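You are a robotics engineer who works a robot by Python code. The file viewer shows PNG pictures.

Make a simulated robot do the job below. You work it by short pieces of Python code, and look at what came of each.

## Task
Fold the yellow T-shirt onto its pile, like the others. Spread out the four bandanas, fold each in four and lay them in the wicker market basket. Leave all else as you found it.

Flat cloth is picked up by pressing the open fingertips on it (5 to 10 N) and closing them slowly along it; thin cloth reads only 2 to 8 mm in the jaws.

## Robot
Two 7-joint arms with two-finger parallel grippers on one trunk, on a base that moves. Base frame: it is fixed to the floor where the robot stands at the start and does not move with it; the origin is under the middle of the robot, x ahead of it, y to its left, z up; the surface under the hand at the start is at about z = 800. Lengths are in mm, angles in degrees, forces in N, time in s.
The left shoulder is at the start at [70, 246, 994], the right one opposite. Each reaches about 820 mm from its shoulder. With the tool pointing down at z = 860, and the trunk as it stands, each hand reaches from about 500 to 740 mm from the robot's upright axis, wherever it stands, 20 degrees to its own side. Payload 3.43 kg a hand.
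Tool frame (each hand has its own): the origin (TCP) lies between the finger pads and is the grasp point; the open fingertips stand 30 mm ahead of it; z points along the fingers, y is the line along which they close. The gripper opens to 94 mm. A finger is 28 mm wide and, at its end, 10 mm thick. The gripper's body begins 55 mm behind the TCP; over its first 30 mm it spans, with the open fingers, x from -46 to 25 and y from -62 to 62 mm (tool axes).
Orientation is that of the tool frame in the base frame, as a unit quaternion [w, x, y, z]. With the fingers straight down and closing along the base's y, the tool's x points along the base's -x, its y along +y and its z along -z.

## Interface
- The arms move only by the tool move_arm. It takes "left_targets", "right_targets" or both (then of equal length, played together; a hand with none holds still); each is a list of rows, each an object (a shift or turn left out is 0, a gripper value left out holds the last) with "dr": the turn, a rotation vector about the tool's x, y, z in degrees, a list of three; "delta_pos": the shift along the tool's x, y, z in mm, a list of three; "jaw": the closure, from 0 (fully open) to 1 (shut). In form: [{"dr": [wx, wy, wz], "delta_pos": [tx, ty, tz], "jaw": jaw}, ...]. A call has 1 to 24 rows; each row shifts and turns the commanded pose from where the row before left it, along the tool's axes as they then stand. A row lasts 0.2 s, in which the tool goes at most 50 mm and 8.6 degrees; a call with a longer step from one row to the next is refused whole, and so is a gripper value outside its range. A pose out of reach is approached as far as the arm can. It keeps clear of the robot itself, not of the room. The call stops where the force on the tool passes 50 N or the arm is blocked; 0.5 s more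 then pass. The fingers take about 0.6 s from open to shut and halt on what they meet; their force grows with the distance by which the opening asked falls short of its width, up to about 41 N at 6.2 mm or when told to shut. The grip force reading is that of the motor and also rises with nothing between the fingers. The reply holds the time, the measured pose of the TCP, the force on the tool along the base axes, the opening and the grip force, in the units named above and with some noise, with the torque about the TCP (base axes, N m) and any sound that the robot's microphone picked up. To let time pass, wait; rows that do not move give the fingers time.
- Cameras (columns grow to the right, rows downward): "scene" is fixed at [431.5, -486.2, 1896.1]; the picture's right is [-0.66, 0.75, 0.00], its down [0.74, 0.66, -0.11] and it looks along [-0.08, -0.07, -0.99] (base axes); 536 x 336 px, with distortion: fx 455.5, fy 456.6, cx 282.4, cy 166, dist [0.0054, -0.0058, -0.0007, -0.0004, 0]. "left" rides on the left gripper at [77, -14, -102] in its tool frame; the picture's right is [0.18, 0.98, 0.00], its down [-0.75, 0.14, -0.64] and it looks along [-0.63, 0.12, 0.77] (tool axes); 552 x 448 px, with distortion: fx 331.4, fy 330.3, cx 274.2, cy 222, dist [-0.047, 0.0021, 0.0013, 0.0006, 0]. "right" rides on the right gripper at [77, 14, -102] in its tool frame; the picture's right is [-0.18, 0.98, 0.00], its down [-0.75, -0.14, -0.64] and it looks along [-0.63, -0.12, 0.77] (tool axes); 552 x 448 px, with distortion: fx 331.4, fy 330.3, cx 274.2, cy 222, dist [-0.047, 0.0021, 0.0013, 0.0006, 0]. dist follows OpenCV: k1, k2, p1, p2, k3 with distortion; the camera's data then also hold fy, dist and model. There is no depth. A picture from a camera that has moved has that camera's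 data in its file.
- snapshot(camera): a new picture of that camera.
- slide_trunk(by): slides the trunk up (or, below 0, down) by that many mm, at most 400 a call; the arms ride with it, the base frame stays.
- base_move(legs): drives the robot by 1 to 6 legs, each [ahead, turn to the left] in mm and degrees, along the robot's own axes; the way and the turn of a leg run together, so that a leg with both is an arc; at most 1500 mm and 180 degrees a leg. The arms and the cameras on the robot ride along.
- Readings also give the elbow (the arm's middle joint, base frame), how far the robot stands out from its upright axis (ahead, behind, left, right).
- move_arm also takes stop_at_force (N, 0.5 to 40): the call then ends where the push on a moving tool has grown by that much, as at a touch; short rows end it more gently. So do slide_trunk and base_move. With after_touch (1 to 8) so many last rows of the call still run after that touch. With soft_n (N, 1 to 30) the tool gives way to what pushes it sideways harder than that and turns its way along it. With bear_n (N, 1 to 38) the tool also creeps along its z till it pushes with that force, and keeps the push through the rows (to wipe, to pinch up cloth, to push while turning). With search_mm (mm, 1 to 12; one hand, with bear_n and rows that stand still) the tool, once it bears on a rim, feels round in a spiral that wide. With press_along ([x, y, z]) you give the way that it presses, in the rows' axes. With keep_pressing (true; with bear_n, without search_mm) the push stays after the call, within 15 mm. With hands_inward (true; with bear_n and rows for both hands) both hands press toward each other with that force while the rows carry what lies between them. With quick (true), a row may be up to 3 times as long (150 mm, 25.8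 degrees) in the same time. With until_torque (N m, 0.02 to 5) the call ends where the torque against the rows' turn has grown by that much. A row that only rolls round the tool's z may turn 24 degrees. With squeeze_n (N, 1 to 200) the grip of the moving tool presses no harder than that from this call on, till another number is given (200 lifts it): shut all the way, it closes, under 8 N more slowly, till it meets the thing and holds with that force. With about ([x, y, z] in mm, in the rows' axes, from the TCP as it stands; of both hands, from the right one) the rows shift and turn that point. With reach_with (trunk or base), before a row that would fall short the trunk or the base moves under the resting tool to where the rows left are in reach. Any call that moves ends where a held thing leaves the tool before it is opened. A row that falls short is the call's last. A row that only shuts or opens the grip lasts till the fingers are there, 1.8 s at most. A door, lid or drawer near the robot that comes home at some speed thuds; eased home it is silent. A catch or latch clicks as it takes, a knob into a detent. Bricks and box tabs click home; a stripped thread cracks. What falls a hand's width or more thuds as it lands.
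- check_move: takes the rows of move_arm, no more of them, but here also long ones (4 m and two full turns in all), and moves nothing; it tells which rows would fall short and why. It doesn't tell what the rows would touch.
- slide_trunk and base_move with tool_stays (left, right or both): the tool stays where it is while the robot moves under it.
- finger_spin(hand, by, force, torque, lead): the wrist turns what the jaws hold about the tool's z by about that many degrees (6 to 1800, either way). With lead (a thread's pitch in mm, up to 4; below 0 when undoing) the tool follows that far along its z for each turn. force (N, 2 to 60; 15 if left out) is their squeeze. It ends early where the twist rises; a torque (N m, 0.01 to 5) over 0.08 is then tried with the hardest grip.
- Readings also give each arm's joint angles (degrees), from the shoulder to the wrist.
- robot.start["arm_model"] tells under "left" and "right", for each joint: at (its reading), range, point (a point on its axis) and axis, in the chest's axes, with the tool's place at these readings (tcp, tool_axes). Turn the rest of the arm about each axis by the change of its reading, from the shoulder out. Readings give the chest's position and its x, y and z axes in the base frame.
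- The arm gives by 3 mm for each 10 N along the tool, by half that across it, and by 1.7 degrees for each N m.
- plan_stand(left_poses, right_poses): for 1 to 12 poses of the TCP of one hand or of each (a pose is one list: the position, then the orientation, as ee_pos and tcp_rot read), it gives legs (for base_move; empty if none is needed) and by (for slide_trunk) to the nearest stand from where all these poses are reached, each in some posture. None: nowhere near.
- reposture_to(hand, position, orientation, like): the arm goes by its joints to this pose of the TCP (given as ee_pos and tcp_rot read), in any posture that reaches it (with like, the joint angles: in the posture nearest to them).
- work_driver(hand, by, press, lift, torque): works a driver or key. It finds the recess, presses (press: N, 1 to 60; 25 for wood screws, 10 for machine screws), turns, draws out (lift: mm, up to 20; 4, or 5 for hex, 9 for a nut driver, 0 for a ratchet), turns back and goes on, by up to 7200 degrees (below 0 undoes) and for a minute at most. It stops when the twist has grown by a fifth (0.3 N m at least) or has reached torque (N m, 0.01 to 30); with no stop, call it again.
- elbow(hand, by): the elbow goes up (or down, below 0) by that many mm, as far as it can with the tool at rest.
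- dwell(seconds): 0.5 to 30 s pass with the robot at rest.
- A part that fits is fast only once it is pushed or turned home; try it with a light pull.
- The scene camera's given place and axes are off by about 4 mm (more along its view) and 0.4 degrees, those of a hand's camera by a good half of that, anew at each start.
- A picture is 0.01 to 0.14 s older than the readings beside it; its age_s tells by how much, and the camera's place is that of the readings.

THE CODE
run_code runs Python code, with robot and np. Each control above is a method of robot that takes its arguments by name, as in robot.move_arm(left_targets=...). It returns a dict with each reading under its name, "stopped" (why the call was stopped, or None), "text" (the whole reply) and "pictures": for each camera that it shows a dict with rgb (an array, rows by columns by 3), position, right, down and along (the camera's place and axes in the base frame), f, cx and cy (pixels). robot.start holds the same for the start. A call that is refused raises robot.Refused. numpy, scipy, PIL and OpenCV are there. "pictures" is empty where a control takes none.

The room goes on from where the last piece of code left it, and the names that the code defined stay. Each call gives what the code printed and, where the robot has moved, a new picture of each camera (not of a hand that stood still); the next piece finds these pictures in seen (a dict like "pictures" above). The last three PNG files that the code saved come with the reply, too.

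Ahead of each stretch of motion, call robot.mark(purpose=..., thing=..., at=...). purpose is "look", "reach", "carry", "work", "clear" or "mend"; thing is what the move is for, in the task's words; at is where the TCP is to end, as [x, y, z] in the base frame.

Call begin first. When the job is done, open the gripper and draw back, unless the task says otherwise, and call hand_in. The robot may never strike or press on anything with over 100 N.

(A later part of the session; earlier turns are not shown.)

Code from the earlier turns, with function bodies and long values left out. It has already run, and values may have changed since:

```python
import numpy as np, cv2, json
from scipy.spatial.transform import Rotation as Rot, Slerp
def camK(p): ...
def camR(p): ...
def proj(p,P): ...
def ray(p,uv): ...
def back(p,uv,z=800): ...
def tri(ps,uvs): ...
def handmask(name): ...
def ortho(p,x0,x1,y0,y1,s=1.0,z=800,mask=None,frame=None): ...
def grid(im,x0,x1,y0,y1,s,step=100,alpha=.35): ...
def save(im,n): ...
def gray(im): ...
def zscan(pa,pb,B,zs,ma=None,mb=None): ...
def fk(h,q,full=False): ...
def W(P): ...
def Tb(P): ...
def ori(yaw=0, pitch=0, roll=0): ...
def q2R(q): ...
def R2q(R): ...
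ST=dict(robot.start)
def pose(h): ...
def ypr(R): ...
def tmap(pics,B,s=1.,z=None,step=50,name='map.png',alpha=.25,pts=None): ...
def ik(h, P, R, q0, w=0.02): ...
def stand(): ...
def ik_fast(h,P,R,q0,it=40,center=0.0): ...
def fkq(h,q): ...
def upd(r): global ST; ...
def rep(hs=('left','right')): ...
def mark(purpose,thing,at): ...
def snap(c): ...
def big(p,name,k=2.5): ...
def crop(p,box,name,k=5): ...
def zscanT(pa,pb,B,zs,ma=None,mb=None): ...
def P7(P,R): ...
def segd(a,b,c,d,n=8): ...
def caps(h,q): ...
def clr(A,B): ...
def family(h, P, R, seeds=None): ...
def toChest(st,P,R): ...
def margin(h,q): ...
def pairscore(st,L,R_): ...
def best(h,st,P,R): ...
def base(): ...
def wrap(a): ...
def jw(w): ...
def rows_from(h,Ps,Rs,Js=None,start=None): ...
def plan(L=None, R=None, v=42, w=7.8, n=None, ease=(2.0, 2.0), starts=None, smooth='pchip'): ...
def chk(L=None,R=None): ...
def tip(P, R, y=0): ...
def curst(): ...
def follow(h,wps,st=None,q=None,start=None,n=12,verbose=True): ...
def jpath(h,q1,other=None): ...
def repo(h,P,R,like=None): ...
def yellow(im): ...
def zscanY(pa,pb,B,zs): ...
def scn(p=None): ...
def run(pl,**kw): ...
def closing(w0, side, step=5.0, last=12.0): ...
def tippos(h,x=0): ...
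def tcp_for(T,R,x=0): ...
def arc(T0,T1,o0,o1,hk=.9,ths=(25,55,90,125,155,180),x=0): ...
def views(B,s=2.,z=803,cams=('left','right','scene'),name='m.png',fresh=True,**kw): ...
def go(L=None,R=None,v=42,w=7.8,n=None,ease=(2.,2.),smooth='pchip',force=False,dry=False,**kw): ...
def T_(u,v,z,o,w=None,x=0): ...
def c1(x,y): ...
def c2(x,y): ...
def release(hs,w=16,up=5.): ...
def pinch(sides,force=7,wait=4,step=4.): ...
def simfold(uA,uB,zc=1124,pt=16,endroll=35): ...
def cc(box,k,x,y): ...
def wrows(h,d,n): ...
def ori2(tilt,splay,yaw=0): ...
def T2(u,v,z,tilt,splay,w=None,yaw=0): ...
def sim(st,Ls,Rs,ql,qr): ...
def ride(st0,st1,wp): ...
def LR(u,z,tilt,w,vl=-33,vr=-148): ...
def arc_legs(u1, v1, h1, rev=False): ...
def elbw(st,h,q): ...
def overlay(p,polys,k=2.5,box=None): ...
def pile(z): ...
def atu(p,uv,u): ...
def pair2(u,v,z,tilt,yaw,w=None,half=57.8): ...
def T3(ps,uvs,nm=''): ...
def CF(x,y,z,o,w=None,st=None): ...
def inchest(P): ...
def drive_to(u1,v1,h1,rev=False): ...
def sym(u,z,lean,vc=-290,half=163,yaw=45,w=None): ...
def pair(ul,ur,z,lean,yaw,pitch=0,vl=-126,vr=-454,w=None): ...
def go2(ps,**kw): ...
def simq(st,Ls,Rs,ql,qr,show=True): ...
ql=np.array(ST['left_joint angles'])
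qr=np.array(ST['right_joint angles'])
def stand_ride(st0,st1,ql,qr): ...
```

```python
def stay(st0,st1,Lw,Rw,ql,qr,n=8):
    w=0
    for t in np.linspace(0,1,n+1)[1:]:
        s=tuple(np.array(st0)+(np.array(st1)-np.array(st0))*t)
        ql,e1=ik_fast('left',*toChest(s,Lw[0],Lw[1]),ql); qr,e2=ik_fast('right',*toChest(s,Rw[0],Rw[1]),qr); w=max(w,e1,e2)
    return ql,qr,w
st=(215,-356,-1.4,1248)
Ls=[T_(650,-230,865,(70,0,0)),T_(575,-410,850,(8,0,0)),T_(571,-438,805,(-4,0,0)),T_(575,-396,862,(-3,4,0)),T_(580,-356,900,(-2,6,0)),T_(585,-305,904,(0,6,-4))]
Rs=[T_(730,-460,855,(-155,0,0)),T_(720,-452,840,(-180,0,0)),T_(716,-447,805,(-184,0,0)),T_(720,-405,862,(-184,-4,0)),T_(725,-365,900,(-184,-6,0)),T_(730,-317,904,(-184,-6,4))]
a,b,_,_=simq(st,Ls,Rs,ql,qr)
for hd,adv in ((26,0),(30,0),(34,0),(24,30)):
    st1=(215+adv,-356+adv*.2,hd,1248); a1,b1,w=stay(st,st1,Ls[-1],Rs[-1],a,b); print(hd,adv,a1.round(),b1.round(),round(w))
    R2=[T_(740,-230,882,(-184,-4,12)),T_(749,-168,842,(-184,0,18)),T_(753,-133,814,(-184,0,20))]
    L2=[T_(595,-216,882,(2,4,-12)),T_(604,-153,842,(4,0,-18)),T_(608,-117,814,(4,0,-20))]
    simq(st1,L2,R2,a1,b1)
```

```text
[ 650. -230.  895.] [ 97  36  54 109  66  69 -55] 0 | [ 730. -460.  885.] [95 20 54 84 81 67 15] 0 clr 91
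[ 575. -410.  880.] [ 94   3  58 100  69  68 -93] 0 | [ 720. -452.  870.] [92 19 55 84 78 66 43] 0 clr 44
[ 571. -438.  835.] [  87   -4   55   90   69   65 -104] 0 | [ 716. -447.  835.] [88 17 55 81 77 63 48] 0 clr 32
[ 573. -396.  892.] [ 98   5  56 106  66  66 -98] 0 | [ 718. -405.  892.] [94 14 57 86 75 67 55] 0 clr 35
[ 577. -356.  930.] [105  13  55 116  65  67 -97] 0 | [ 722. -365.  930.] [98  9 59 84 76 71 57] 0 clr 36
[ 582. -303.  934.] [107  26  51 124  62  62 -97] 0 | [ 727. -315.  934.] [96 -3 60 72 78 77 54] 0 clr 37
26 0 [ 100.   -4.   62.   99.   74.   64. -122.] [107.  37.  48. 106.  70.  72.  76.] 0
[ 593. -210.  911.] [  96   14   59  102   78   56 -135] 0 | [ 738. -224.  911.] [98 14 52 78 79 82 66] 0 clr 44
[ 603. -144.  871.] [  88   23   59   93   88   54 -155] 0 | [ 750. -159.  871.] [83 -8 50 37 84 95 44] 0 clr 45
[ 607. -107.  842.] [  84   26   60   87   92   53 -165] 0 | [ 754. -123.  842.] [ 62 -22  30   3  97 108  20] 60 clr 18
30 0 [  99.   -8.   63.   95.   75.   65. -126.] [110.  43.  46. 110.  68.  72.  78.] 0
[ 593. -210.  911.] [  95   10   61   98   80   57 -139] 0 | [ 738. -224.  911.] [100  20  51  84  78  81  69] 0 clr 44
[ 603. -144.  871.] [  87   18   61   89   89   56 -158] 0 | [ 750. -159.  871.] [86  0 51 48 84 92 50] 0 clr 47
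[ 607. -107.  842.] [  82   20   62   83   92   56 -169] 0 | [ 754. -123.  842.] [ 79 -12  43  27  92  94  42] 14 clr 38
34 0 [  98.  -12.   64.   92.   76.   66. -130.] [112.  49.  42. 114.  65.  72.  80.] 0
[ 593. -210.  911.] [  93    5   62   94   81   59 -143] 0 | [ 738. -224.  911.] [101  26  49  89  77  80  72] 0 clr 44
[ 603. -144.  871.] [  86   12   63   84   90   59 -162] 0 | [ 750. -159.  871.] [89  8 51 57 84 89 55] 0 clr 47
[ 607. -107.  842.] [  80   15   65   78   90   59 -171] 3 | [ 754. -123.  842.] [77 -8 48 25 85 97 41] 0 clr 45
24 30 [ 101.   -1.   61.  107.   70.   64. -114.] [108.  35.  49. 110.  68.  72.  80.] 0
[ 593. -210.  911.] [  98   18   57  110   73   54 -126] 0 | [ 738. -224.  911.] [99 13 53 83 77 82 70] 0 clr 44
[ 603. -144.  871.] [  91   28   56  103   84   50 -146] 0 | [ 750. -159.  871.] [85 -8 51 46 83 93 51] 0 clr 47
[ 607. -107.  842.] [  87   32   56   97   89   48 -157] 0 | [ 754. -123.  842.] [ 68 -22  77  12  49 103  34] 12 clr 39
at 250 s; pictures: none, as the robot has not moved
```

```python
mark('reach','red bandana: right end',[572,-439,835])
Ls=[T_(655,-225,868,(70,0,2),26),T_(580,-405,852,(8,0,3),26),T_(572,-439,828,(-4,0,3),26)]
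Rs=[T_(730,-462,858,(-155,-2,-6),26),T_(720,-452,845,(-180,0,-3),26),T_(716,-448,828,(-184,0,-3),26)]
go(Ls,Rs,ease=(1,2)); rep()
views((500,800,-560,-300),s=2,z=803,name='m.png',pts=[tippos('left')[:2],tippos('right')[:2]])
```

```text
left [ 571.1 -440.2  856.9] [-4.3 -0.3  3.1] F [-0.   0.9  0.7] w 25.5 g 0.1 q [  90   -6   56   90   72   70 -107] elb [ 574. -171. 1234.]
right [ 715.9 -450.   858.1] [175.9   0.3  -2.8] F [-0.7  0.4 -0.2] w 25.5 g 0.0 q [90 21 56 85 79 63 47] elb [ 556. -690. 1233.]
chest [ 214.7 -356.  1248.6] head -1.4 t 254.6
at 255 s; pictures: scene, right, left, m.png
```

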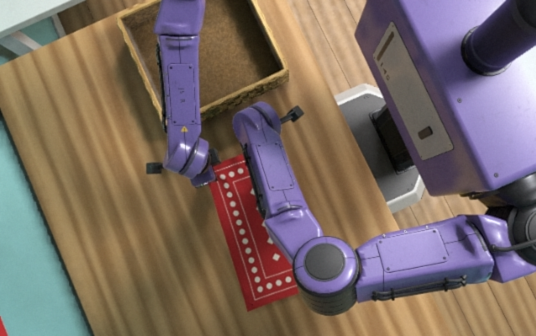

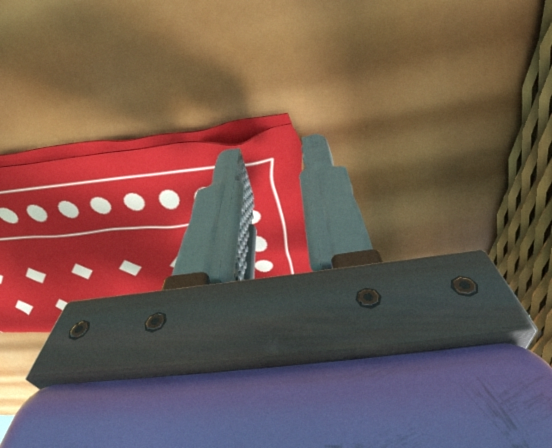

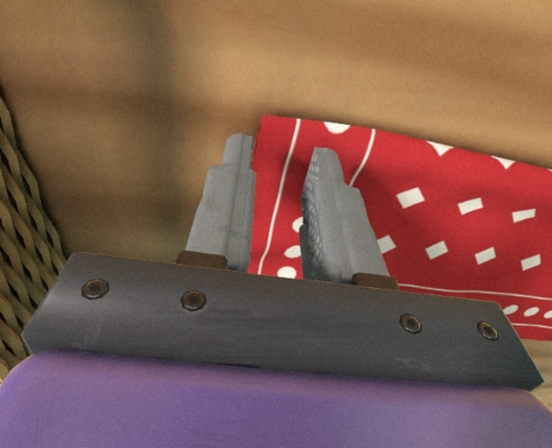

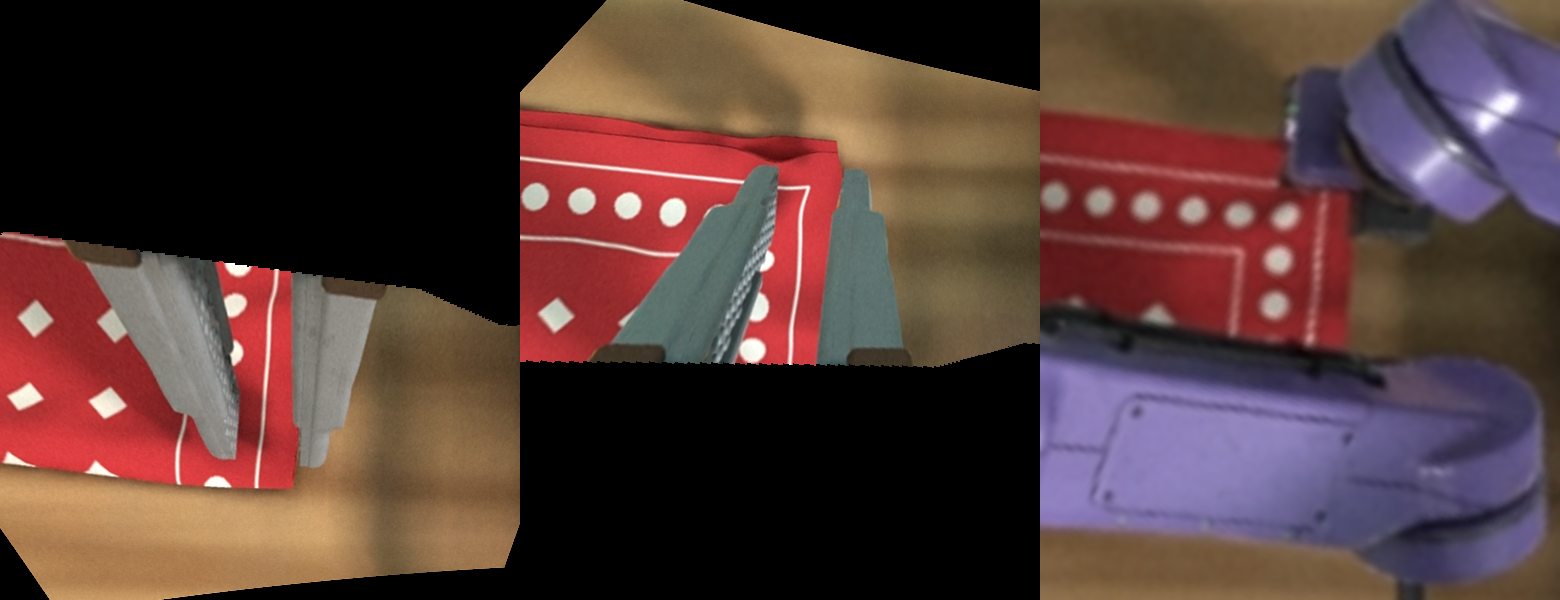

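```python
go([T_(572,-439.5,806,(-4,0,3))],[T_(715,-450.5,806,(-184,0,-3))],v=14,ease=(0,1))
r=pinch({'left':1,'right':-1},force=7,wait=4); rep()
print(tippos('left'),tippos('right'))
```

```text
['left_mean force: [-0.86, -2.23, 9.09]', 'right_mean force: [-1.95, -0.79, 6.62]']
left [ 571.9 -433.2  833.9] [-3.9  0.3  3. ] F [ 0.3 -2.2  9.4] w 8.1 g 19.0 q [  88   -6   54   88   70   67 -105] elb [ 574. -171. 1220.]
right [ 715.2 -442.1  832.9] [175.8  -0.4  -3.1] F [-1.6 -1.6  7. ] w 1.9 g 41.1 q [86 18 56 81 78 60 49] elb [ 558. -679. 1215.]
chest [ 212.9 -356.4 1248.7] head -1.4 t 257.9
[ 572.17766353 -431.58481508  803.94236936] [ 715.56070954 -440.56711496  802.94353213]
at 258 s; pictures: scene, right, left
```

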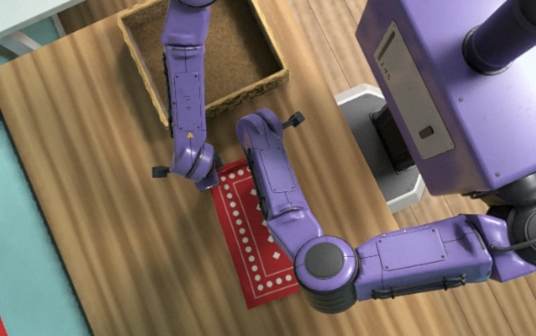

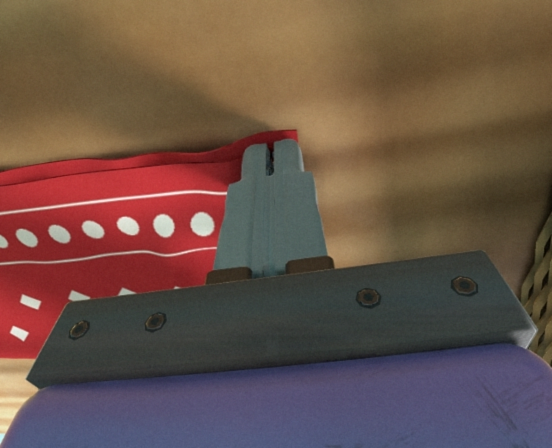

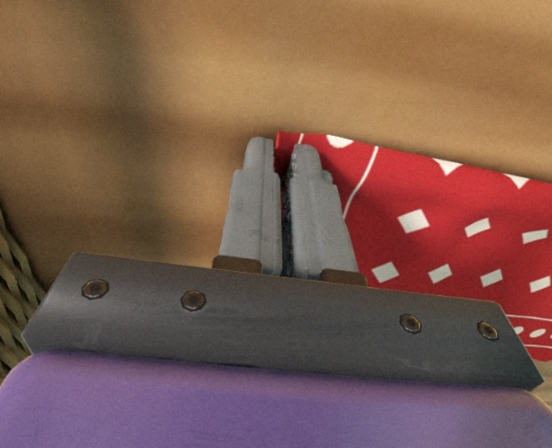

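```python
crop(snap('right'),(190,100,350,220),'a.png',k=7); crop(snap('left'),(210,100,390,230),'b.png',k=6)
views((520,780,-500,-330),s=3,z=803,name='m.png',cams=('left','right'))
```

```text
at 258 s; pictures: a.png, b.png, m.png
```

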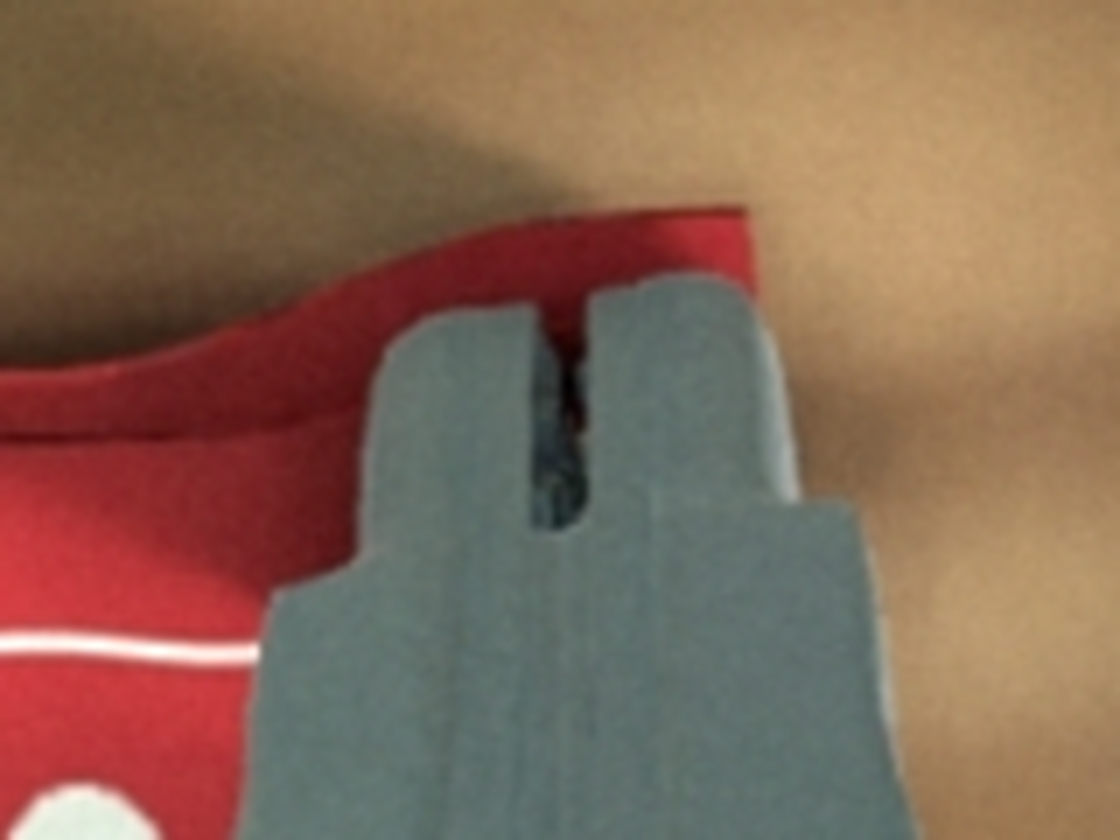

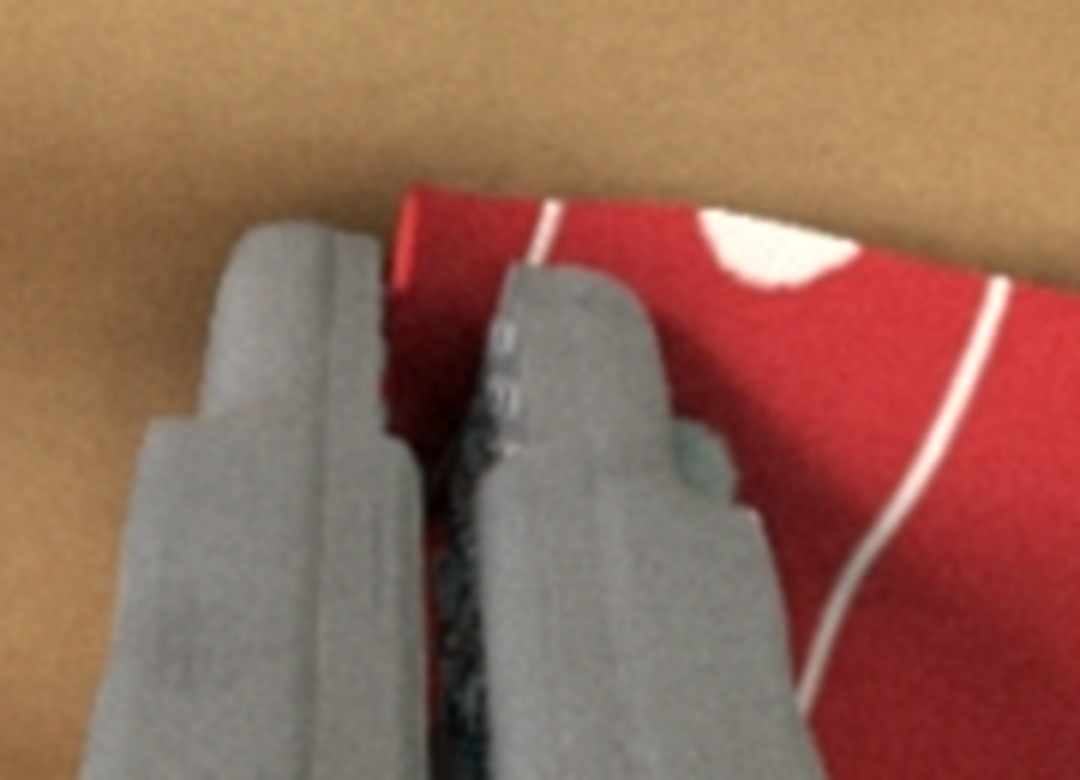

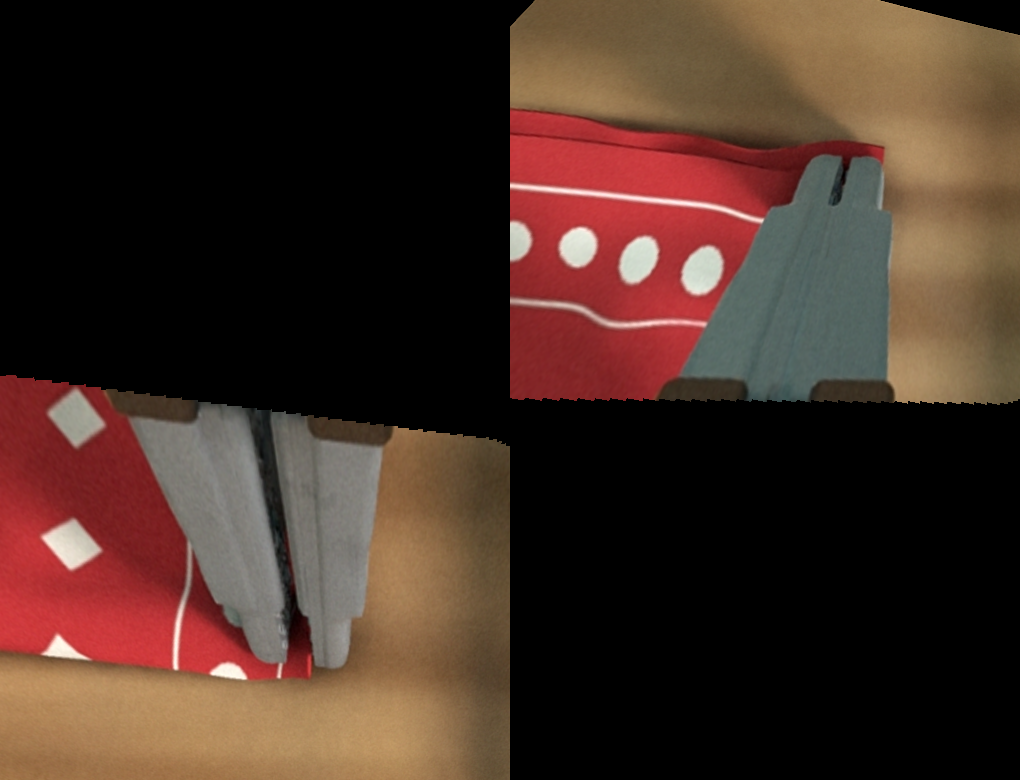

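```python
mark('mend','red bandana: pinch the right corners anew',[572,-432,860])
Ls=[T_(572,-435,812,(-6,0,3),18),T_(571,-434,830,(-48,0,0),30)]
Rs=[T_(715,-444,811,(-182,0,-3),18),T_(716,-443,830,(-140,0,0),30)]
simq(curst(),Ls,Rs,np.array(ST['left_joint angles']),np.array(ST['right_joint angles']))
go(Ls,Rs,v=14,ease=(1,1)); rep()
views((510,780,-520,-330),s=3,z=803,name='m.png',cams=('left','right'),alpha=.4)
```

```text
[ 572. -437.  842.] [  89   -6   55   89   71   68 -108] 0 | [ 715. -446.  841.] [88 19 56 82 78 61 46] 0 clr 30
[ 571. -434.  860.] [  93   -4   54   93   75   63 -148] 0 | [ 716. -443.  860.] [92 17 53 83 80 64  4] 0 clr 12
left [ 572.  -431.8  856.8] [-47.7  -0.    0. ] F [0.  0.  0.4] w 30.3 g 0.0 q [  93   -4   54   94   74   62 -147] elb [ 578. -161. 1246.]
right [ 716.5 -442.4  856.3] [-139.8    0.2   -0.3] F [-0.6  0.3 -0.5] w 30.0 g 0.1 q [91 17 54 82 80 64  4] elb [ 562. -670. 1238.]
chest [ 214.8 -356.1 1248.6] head -1.4 t 260.4
at 260 s; pictures: scene, right, left, m.png
```

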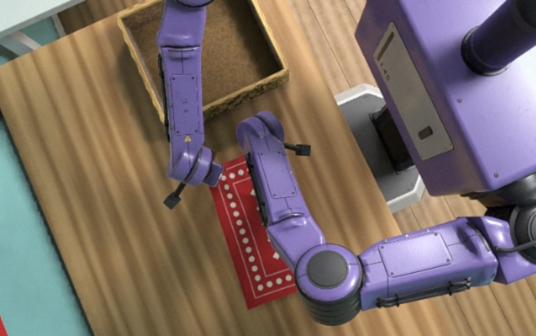

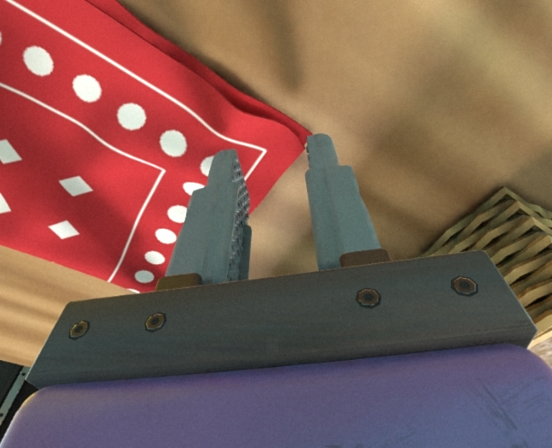

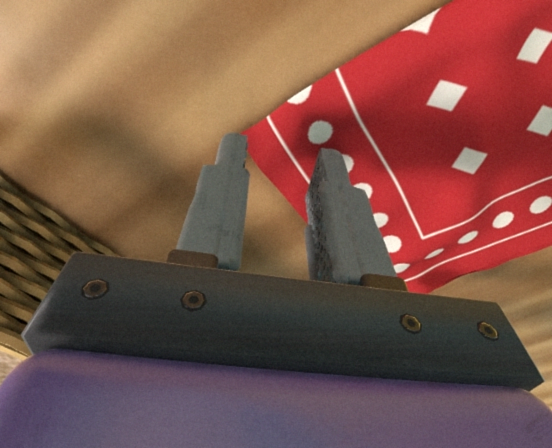

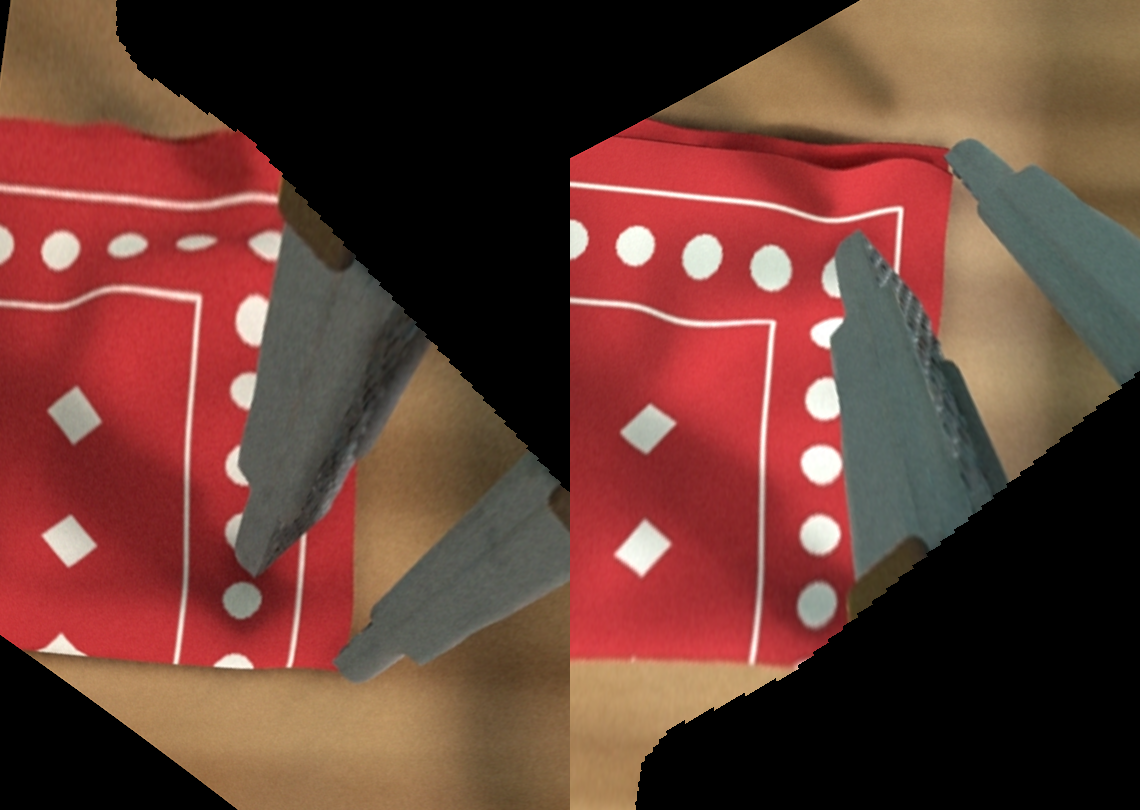

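```python
go([T_(574,-429.5,807,(-48,0,0),32)],[T_(710,-438.5,807,(-140,0,0),32)],v=14,ease=(0,1))
r=pinch({'left':1,'right':-1},force=7,wait=4); rep()
print(tippos('left'),tippos('right'))
crop(snap('right'),(170,80,390,240),'a.png',k=5); crop(snap('left'),(170,80,390,240),'b.png',k=5)
```

```text
['left_mean force: [-2.1, -0.72, 6.96]', 'right_mean force: [0.63, -2.31, 6.79]']
left [ 582.5 -421.9  832.5] [-48.2   0.1  -0.1] F [-1.  -1.6  7.2] w 3.3 g 4.0 q [  90   -3   51   90   74   60 -149] elb [ 577. -158. 1231.]
right [ 702.4 -430.   833. ] [-1.4e+02 -3.0e-01  1.0e-01] F [ 2.2 -1.7  6.9] w 3.7 g 5.0 q [88 14 53 82 78 61  8] elb [ 563. -660. 1223.]
chest [ 213.1 -356.4 1248.6] head -1.4 t 263.9
[ 582.51194059 -421.93804353  802.50005995] [ 702.5736272  -429.89626047  803.00054014]
at 264 s; pictures: scene, right, left, a.png, b.png
```

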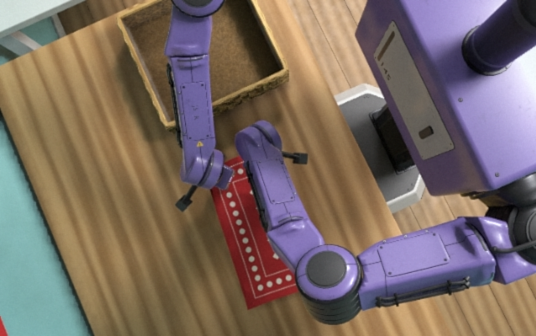

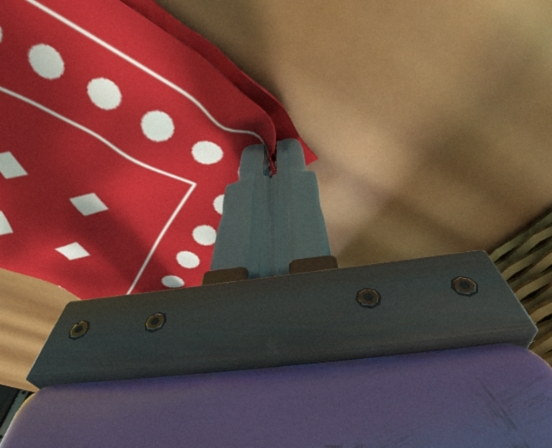

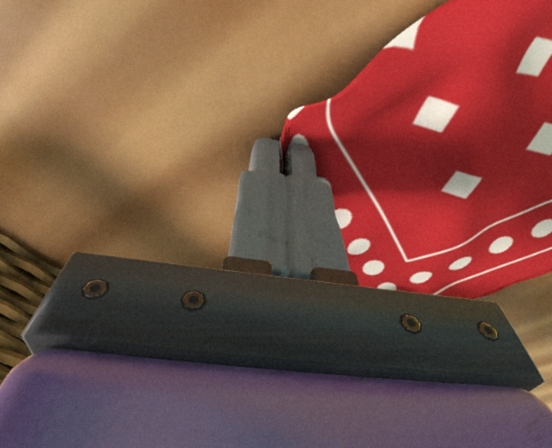

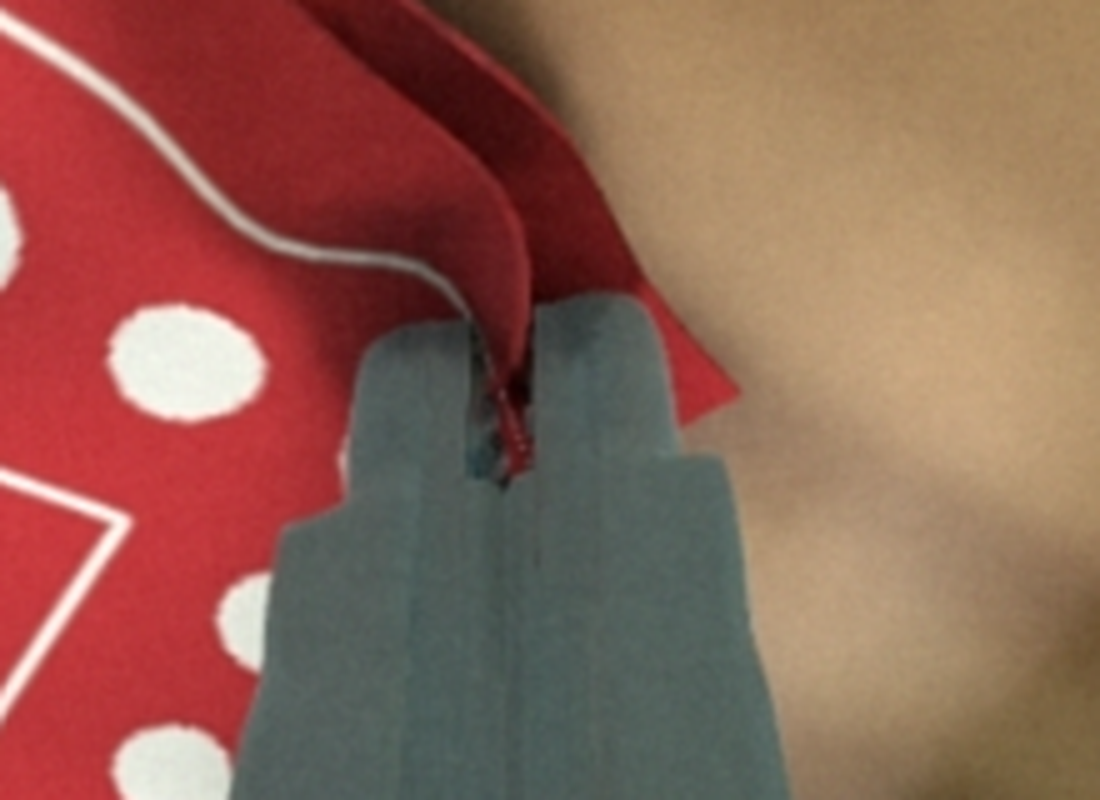

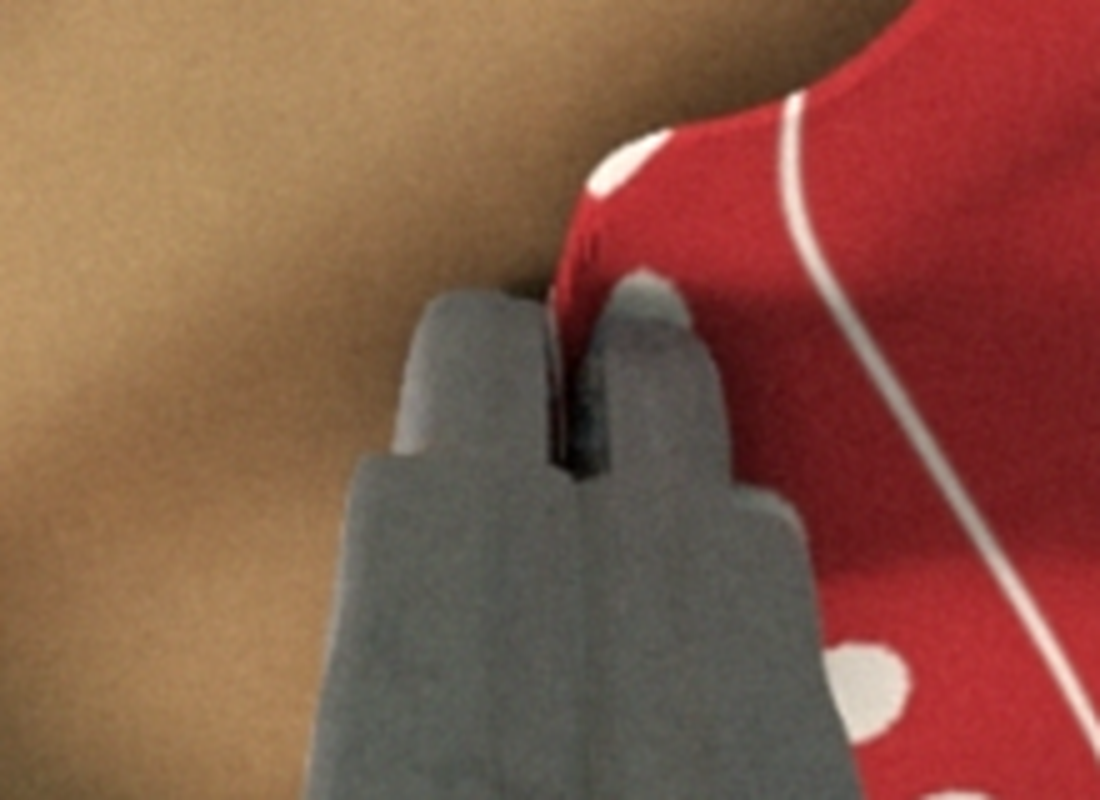

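```python
p=snap('right')
for uv in [(318,158.6),(298,136),(280,100),(254,80)]:
    print(uv,np.round(Tb(back(p,uv,802)),1))
print({k:v for k,v in ST.items() if 'torque' in k or 'force' in k or 'grip' in k})
views((640,780,-500,-360),s=5,z=802,name='m.png',cams=('right',),step=20,alpha=.5)
```

```text
(318, 158.6) [[ 715.4 -446.   802. ]]
(298, 136) [[ 720.3 -432.3  802. ]]
(280, 100) [[ 730.1 -417.6  802. ]]
(254, 80) [[ 731.9 -404.8  802. ]]
{'left_contact_force': [-1.6, -1.1, 7.2], 'left_grip_width': 3.3, 'left_grasp_force': 4.0, 'right_contact_force': [1.4, -2.4, 6.9], 'right_grip_width': 3.7, 'right_grasp_force': 5.0, 'left_mean force': [-2.1, -0.72, 6.96], 'right_mean force': [0.63, -2.31, 6.79]}
at 264 s; pictures: m.png
```

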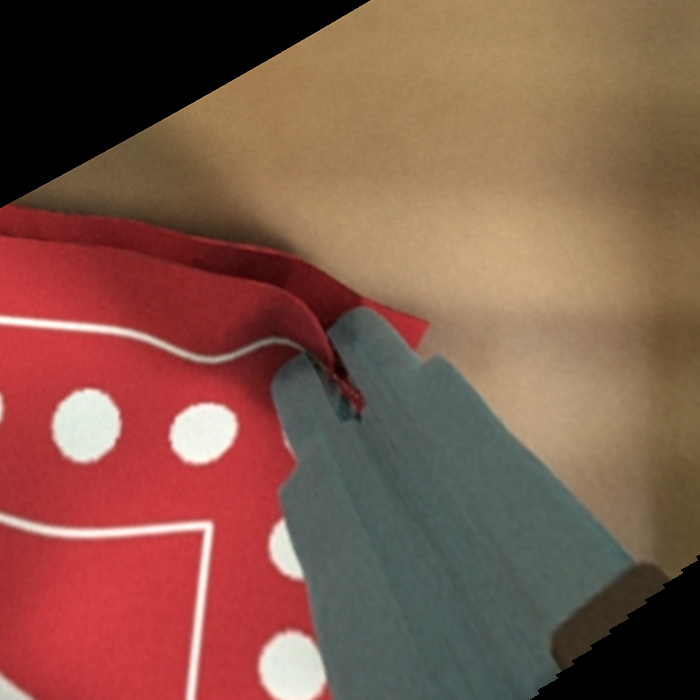

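```python
go(None,[T_(709,-438,809,(-140,0,-2),24),T_(714,-444,820,(-138,0,-4),40)],v=10,ease=(1,1)); rep()
views((640,780,-500,-360),s=5,z=802,name='m.png',cams=('right',),step=20,alpha=.5)
```

```text
left [ 583.  -421.4  832.5] [-48.2   0.1  -0.1] F [-1.9 -1.1  8.2] w 3.3 g 5.0 q [  90   -3   51   90   74   60 -149] elb [ 577. -158. 1231.]
right [ 714.7 -444.5  846.6] [-138.1    0.3   -4. ] F [-0.4  0.4 -1. ] w 40.3 g 0.2 q [89 18 55 80 83 63 -2] elb [ 560. -675. 1226.]
chest [ 213.8 -356.2 1248.6] head -1.4 t 265.3
at 265 s; pictures: scene, right, m.png
```

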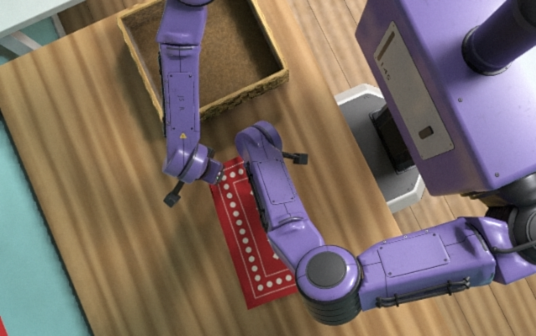

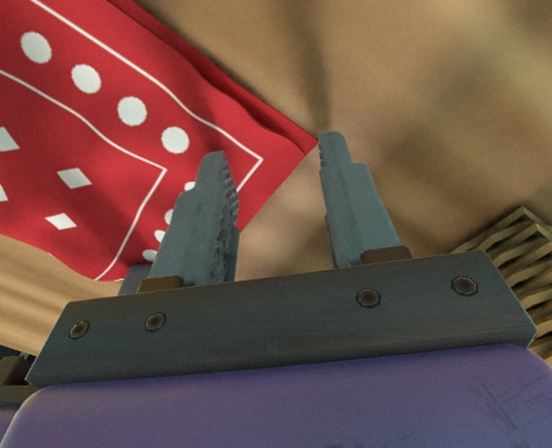

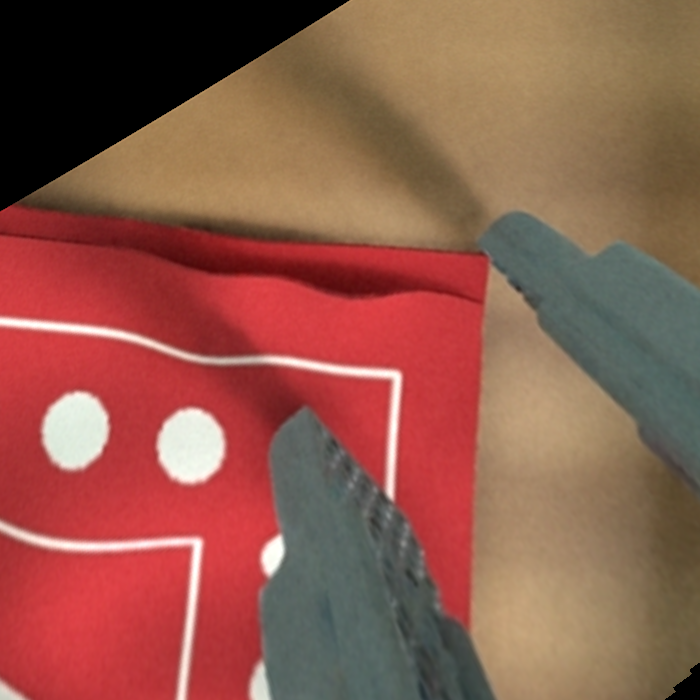

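```python
def scoop_rows(h,side,delta,wait=4,step=4.,last=12.,maxroll=9.):
    # the inner pad's tip edge stays put; the hand rolls so that the outer finger keeps on the table
    P,R=pose(h); w0=ST[h+'_grip_width']; piv=P+R@np.array([0,side*w0/2,30.])
    rl=lambda w:min(maxroll,np.degrees(np.arctan(delta/(w+5))))
    ws=[w0]
    while ws[-1]-step>=last: ws.append(ws[-1]-step)
    Ps=[];Rs=[];Js=[]
    for w,j in [(w,jw(w)) for w in ws[1:]]+[(5.,1.)]:
        Rn=R@Rot.from_euler('x',-side*(rl(w)-rl(w0)),degrees=True).as_matrix()
        Ps.append(piv-Rn@np.array([0,side*w/2,30.])); Rs.append(Rn); Js.append(j)
    return [{} for _ in range(wait)]+rows_from(h,Ps,Rs,Js)+[{'jaw':1.},{}],Rs
def scoop(spec,force=7,**kw):
    rows={h:scoop_rows(h,s,d,**kw)[0] for h,(s,d) in spec.items()}; n=max(len(x) for x in rows.values())
    return run({h:x+[{}]*(n-len(x)) for h,x in rows.items()},bear_n=force)
# sign check: the outer finger must sink relative to the inner one
rows,Rs_=scoop_rows('right',-1,2.7)
for R_ in (pose('right')[1],Rs_[-1]): print('z of outer (tool +y) minus inner, per 40 mm:',round((R_@np.array([0,40,0]))[2],2))
```

```text
z of outer (tool +y) minus inner, per 40 mm: -2.79
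z of outer (tool +y) minus inner, per 40 mm: -6.66
at 265 s; pictures: none, as the robot has not moved
```

```python
go(None,[T_(715.2,-448.4,805,(-135,0,-3.4),40)],v=12,ease=(0,1))
r=scoop({'right':(-1,2.7)}); rep(); print(tippos('right'))
r=run({'left':[{'jaw':1.}]}); rep(('left',))
crop(snap('right'),(170,80,390,240),'a.png',k=5)
```

```text
['left_mean force: [-1.49, -0.49, 7.68]', 'right_mean force: [0.93, -1.39, 5.23]']
left [ 582.9 -421.4  832.5] [-48.2   0.1   0.1] F [-1.  -1.2  7.2] w 3.3 g 4.3 q [  90   -3   51   90   74   60 -149] elb [ 577. -158. 1231.]
right [ 706.7 -439.3  832.3] [-134.9   -0.2   -8.6] F [ 1.1 -1.4  7.1] w 3.0 g 7.5 q [ 85  18  57  78  87  63 -10] elb [ 558. -678. 1209.]
chest [ 213.4 -356.2 1248.6] head -1.4 t 269.1
[ 703.57298164 -436.02419276  802.63863701]
['left_mean force: [-1.27, -0.68, 7.3]', 'right_mean force: [0.59, -1.64, 7.17]']
left [ 582.9 -421.4  832.5] [-48.2   0.1   0.1] F [-1.1 -1.1  7.7] w 3.3 g 4.7 q [  90   -3   51   90   74   60 -149] elb [ 577. -158. 1231.]
chest [ 213.2 -356.2 1248.6] head -1.4 t 269.4
at 269 s; pictures: scene, right, a.png
```

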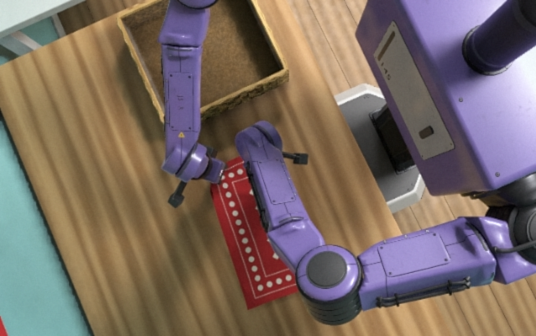

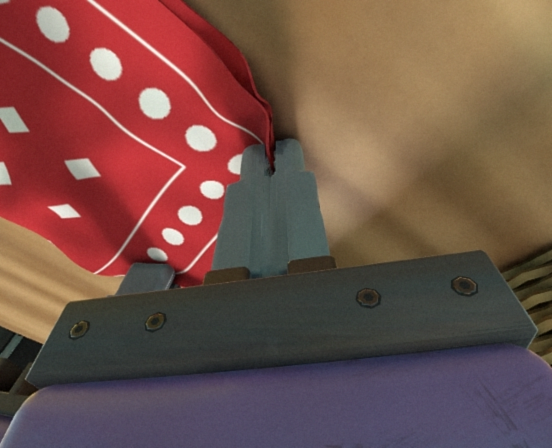

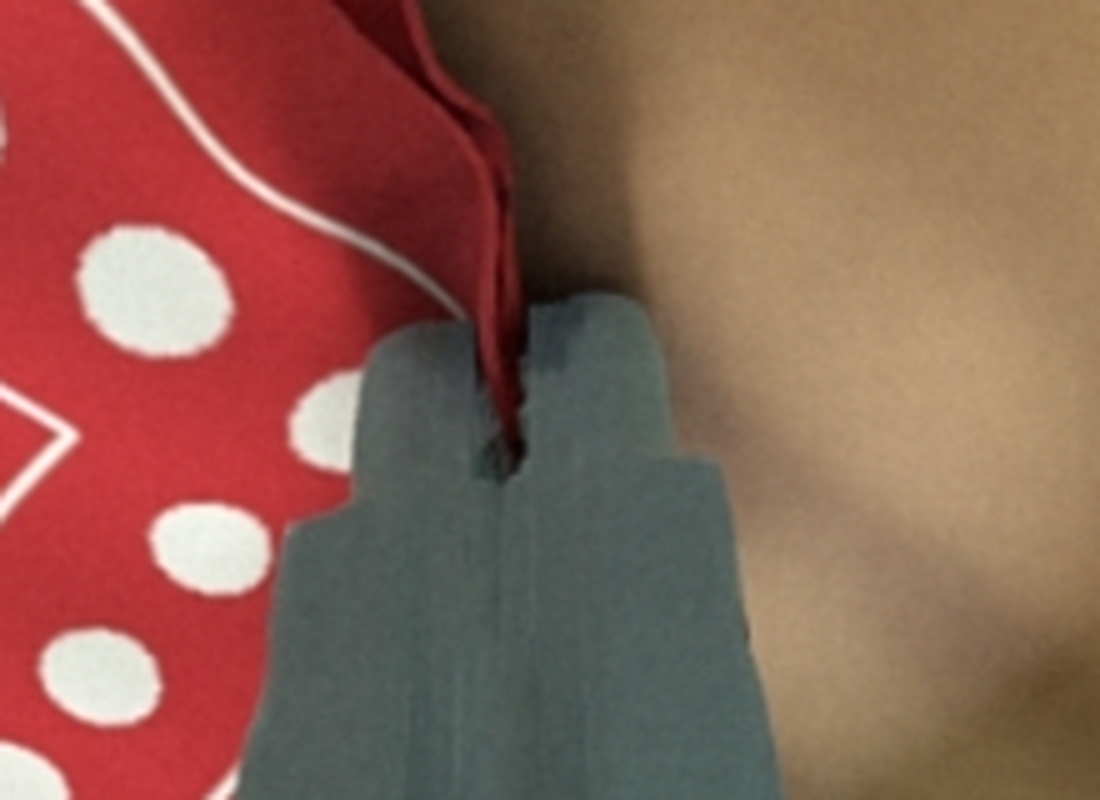

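```python
def foldpts(p0,p1,prof):
    p0=np.array(p0,float); p1=np.array(p1,float); return [np.r_[p0+(p1-p0)*f,803+h] for f,h in prof]
prof=[(.045,26),(.14,62),(.26,102),(.42,112),(.56,102),(.70,78),(.87,44),(.965,22)]
Pn=foldpts(tippos('left')[:2],(618,-119),prof); Pf=foldpts(tippos('right')[:2],(743,-130),prof)
On=[(-46,2,0),(-38,8,0),(-24,14,0),(-8,18,-2),(4,18,-6),(14,14,-12),(26,8,-18),(33,3,-22)]
Of=[(-138,1,-6),(-148,5,-3),(-164,8,0),(-182,9,2),(-196,9,5),(-208,7,8),(-220,4,12),(-228,2,14)]
Ls=[T_(*p,o) for p,o in zip(Pn,On)]; Rs=[T_(*p,o) for p,o in zip(Pf,Of)]
ql=np.array(ST['left_joint angles']); qr=np.array(ST['right_joint angles']); st=curst()
a,b,_,_=simq(st,Ls[:4],Rs[:4],ql,qr)
for hd,adv in ((30,25),(34,25),(38,25)):
    st1=(st[0]+adv,st[1]+adv*.27,hd,st[3]); a1,b1,w=stay(st,st1,Ls[3],Rs[3],a,b); print(hd,adv,a1.round(),b1.round(),round(w))
    simq(st1,Ls[4:],Rs[4:],a1,b1)
go(Ls[:4],Rs[:4],v=26,dry=True)
```

```text
[ 584. -407.  859.] [  95    1   52   98   72   60 -144] 0 | [ 708. -424.  859.] [89 16 57 80 85 66 -3] 0 clr 2
[ 585. -377.  895.] [ 101   10   52  111   63   58 -128] 0 | [ 712. -393.  895.] [93 10 57 77 87 74  6] 0 clr 18
[ 585. -340.  934.] [ 107   18   52  122   53   61 -109] 0 | [ 718. -355.  935.] [96  3 59 70 89 83 18] 0 clr 46
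[ 589. -292.  944.] [109  27  49 130  43  65 -93] 0 | [ 725. -307.  945.] [93 -7 61 57 91 88 31] 0 clr 70
30 25 [ 102.   -4.   62.  108.   56.   62. -115.] [107.  46.  50. 107.  83.  75.  62.] 0
[ 593. -250.  933.] [ 100    3   60  111   52   60 -106] 0 | [ 731. -263.  935.] [102  38  53  98  87  75  75] 0 clr 73
[ 599. -205.  909.] [  95   12   59  109   54   54 -105] 0 | [ 736. -220.  910.] [97 28 55 86 88 76 85] 0 clr 59
[ 606. -152.  875.] [  89   22   58  105   60   47 -106] 0 | [ 743. -166.  876.] [89 14 56 66 91 80 91] 0 clr 48
[ 609. -121.  853.] [  85   27   59  100   68   42 -111] 0 | [ 748. -137.  854.] [83  4 56 49 93 85 91] 0 clr 44
34 25 [ 101.   -8.   63.  105.   58.   61. -119.] [110.  53.  47. 111.  81.  75.  63.] 0
[ 593. -250.  933.] [  99   -1   61  107   54   59 -110] 0 | [ 731. -263.  935.] [104  44  51 102  85  75  77] 0 clr 73
[ 599. -205.  909.] [  94    8   60  106   57   54 -109] 0 | [ 736. -220.  910.] [98 34 54 91 87 75 88] 0 clr 59
[ 606. -152.  875.] [  88   17   60  101   63   48 -111] 0 | [ 743. -166.  876.] [91 21 56 72 91 78 94] 0 clr 48
[ 609. -121.  853.] [  83   22   61   96   70   44 -116] 0 | [ 748. -137.  854.] [85 12 56 58 93 82 96] 0 clr 44
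38 25 [ 101.  -12.   64.  102.   60.   61. -122.] [113.  60.  44. 115.  78.  75.  65.] 0
[ 593. -250.  933.] [  98   -4   62  104   56   59 -114] 0 | [ 731. -263.  935.] [107  51  48 107  83  74  79] 0 clr 73
[ 599. -205.  909.] [  94    4   61  102   59   54 -113] 0 | [ 736. -220.  910.] [100  41  52  96  86  74  91] 0 clr 59
[ 606. -152.  875.] [  87   12   61   97   65   49 -116] 0 | [ 743. -166.  876.] [92 27 54 78 90 76 98] 0 clr 48
[ 609. -121.  853.] [  82   17   63   92   73   46 -121] 0 | [ 748. -137.  854.] [ 87  19  55  65  92  79 100] 0 clr 44
10 rows: every row is in reach
at 269 s; pictures: scene
```

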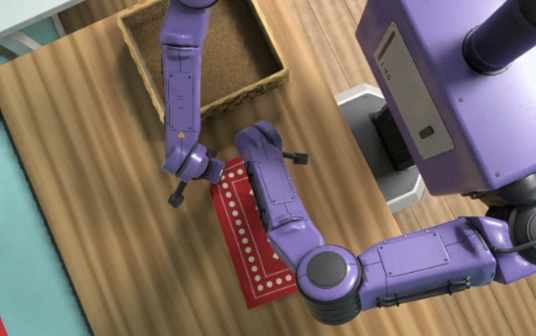

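```python
mark('work','red bandana: second fold',[609,-121,845])
go(Ls[:4],Rs[:4],v=26,ease=(2,1.5)); rep()
```

```text
left [ 589.4 -292.2  941.4] [-8.  17.9 -2.1] F [-0.  -0.2 -0.3] w 2.2 g 41.0 q [110  27  49 130  43  65 -93] elb [ 553.   -6. 1319.]
right [ 723.7 -306.3  941.2] [178.1   9.5   1.9] F [-0.3 -0.1 -0.8] w 3.0 g 8.2 q [93 -7 61 57 91 88 31] elb [ 564. -551. 1248.]
chest [ 214.9 -356.2 1247.5] head -1.4 t 272.0
at 272 s; pictures: scene, right, left
```

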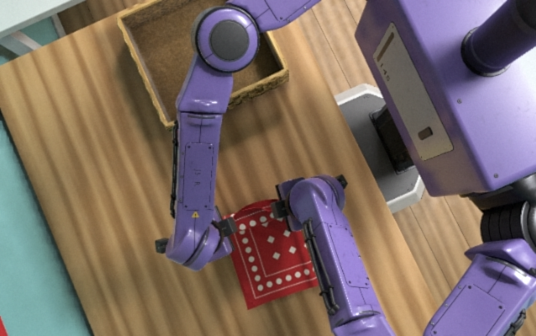

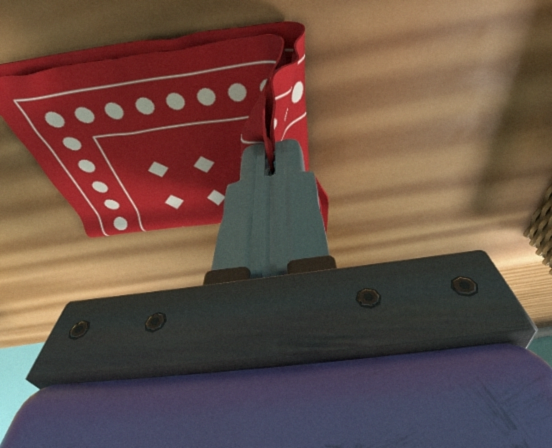

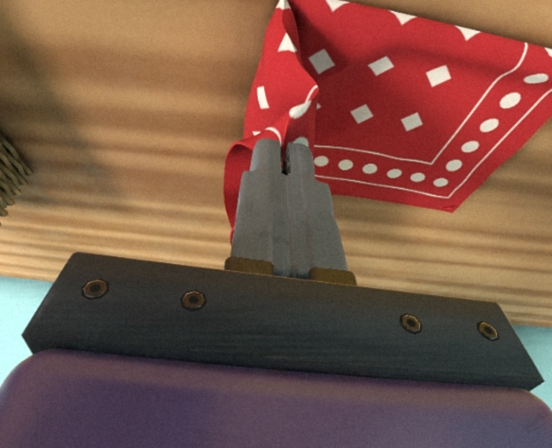

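```python
r=upd(robot.base_move(legs=[[25,29]],tool_stays='both')); print(r['stopped']); rep()
go(Ls[4:],Rs[4:],v=26,ease=(1.5,2)); rep()
views((540,820,-380,-40),s=2,z=804,name='m.png')
```

```text
None
left [ 590.  -293.7  941.2] [-8.3 17.8 -2.2] F [-0.1 -0.1 -0.2] w 2.2 g 41.1 q [ 103   -2   61  110   56   61 -113] elb [ 456.   -2. 1298.]
right [ 724.4 -308.6  940.5] [177.9   9.5   1.8] F [-0.7  0.8 -1.7] w 3.0 g 7.3 q [105  42  52 104  84  75  60] elb [ 696. -591. 1290.]
chest [ 238.6 -350.8 1246.9] head 27.4 t 276.9
left [ 609.7 -121.1  853. ] [ 33.1   3.  -21.7] F [ 0.7 -0.2 -0.3] w 2.2 g 41.2 q [  86   30   57  103   66   41 -107] elb [ 364.  129. 1215.]
right [ 747.1 -136.8  853.5] [131.8   1.8  14.1] F [-0.7  0.9 -0.1] w 3.0 g 7.8 q [81 -2 56 42 93 88 88] elb [ 650. -378. 1188.]
chest [ 238.4 -350.6 1247.8] head 27.4 t 279.5
at 279 s; pictures: scene, right, left
```

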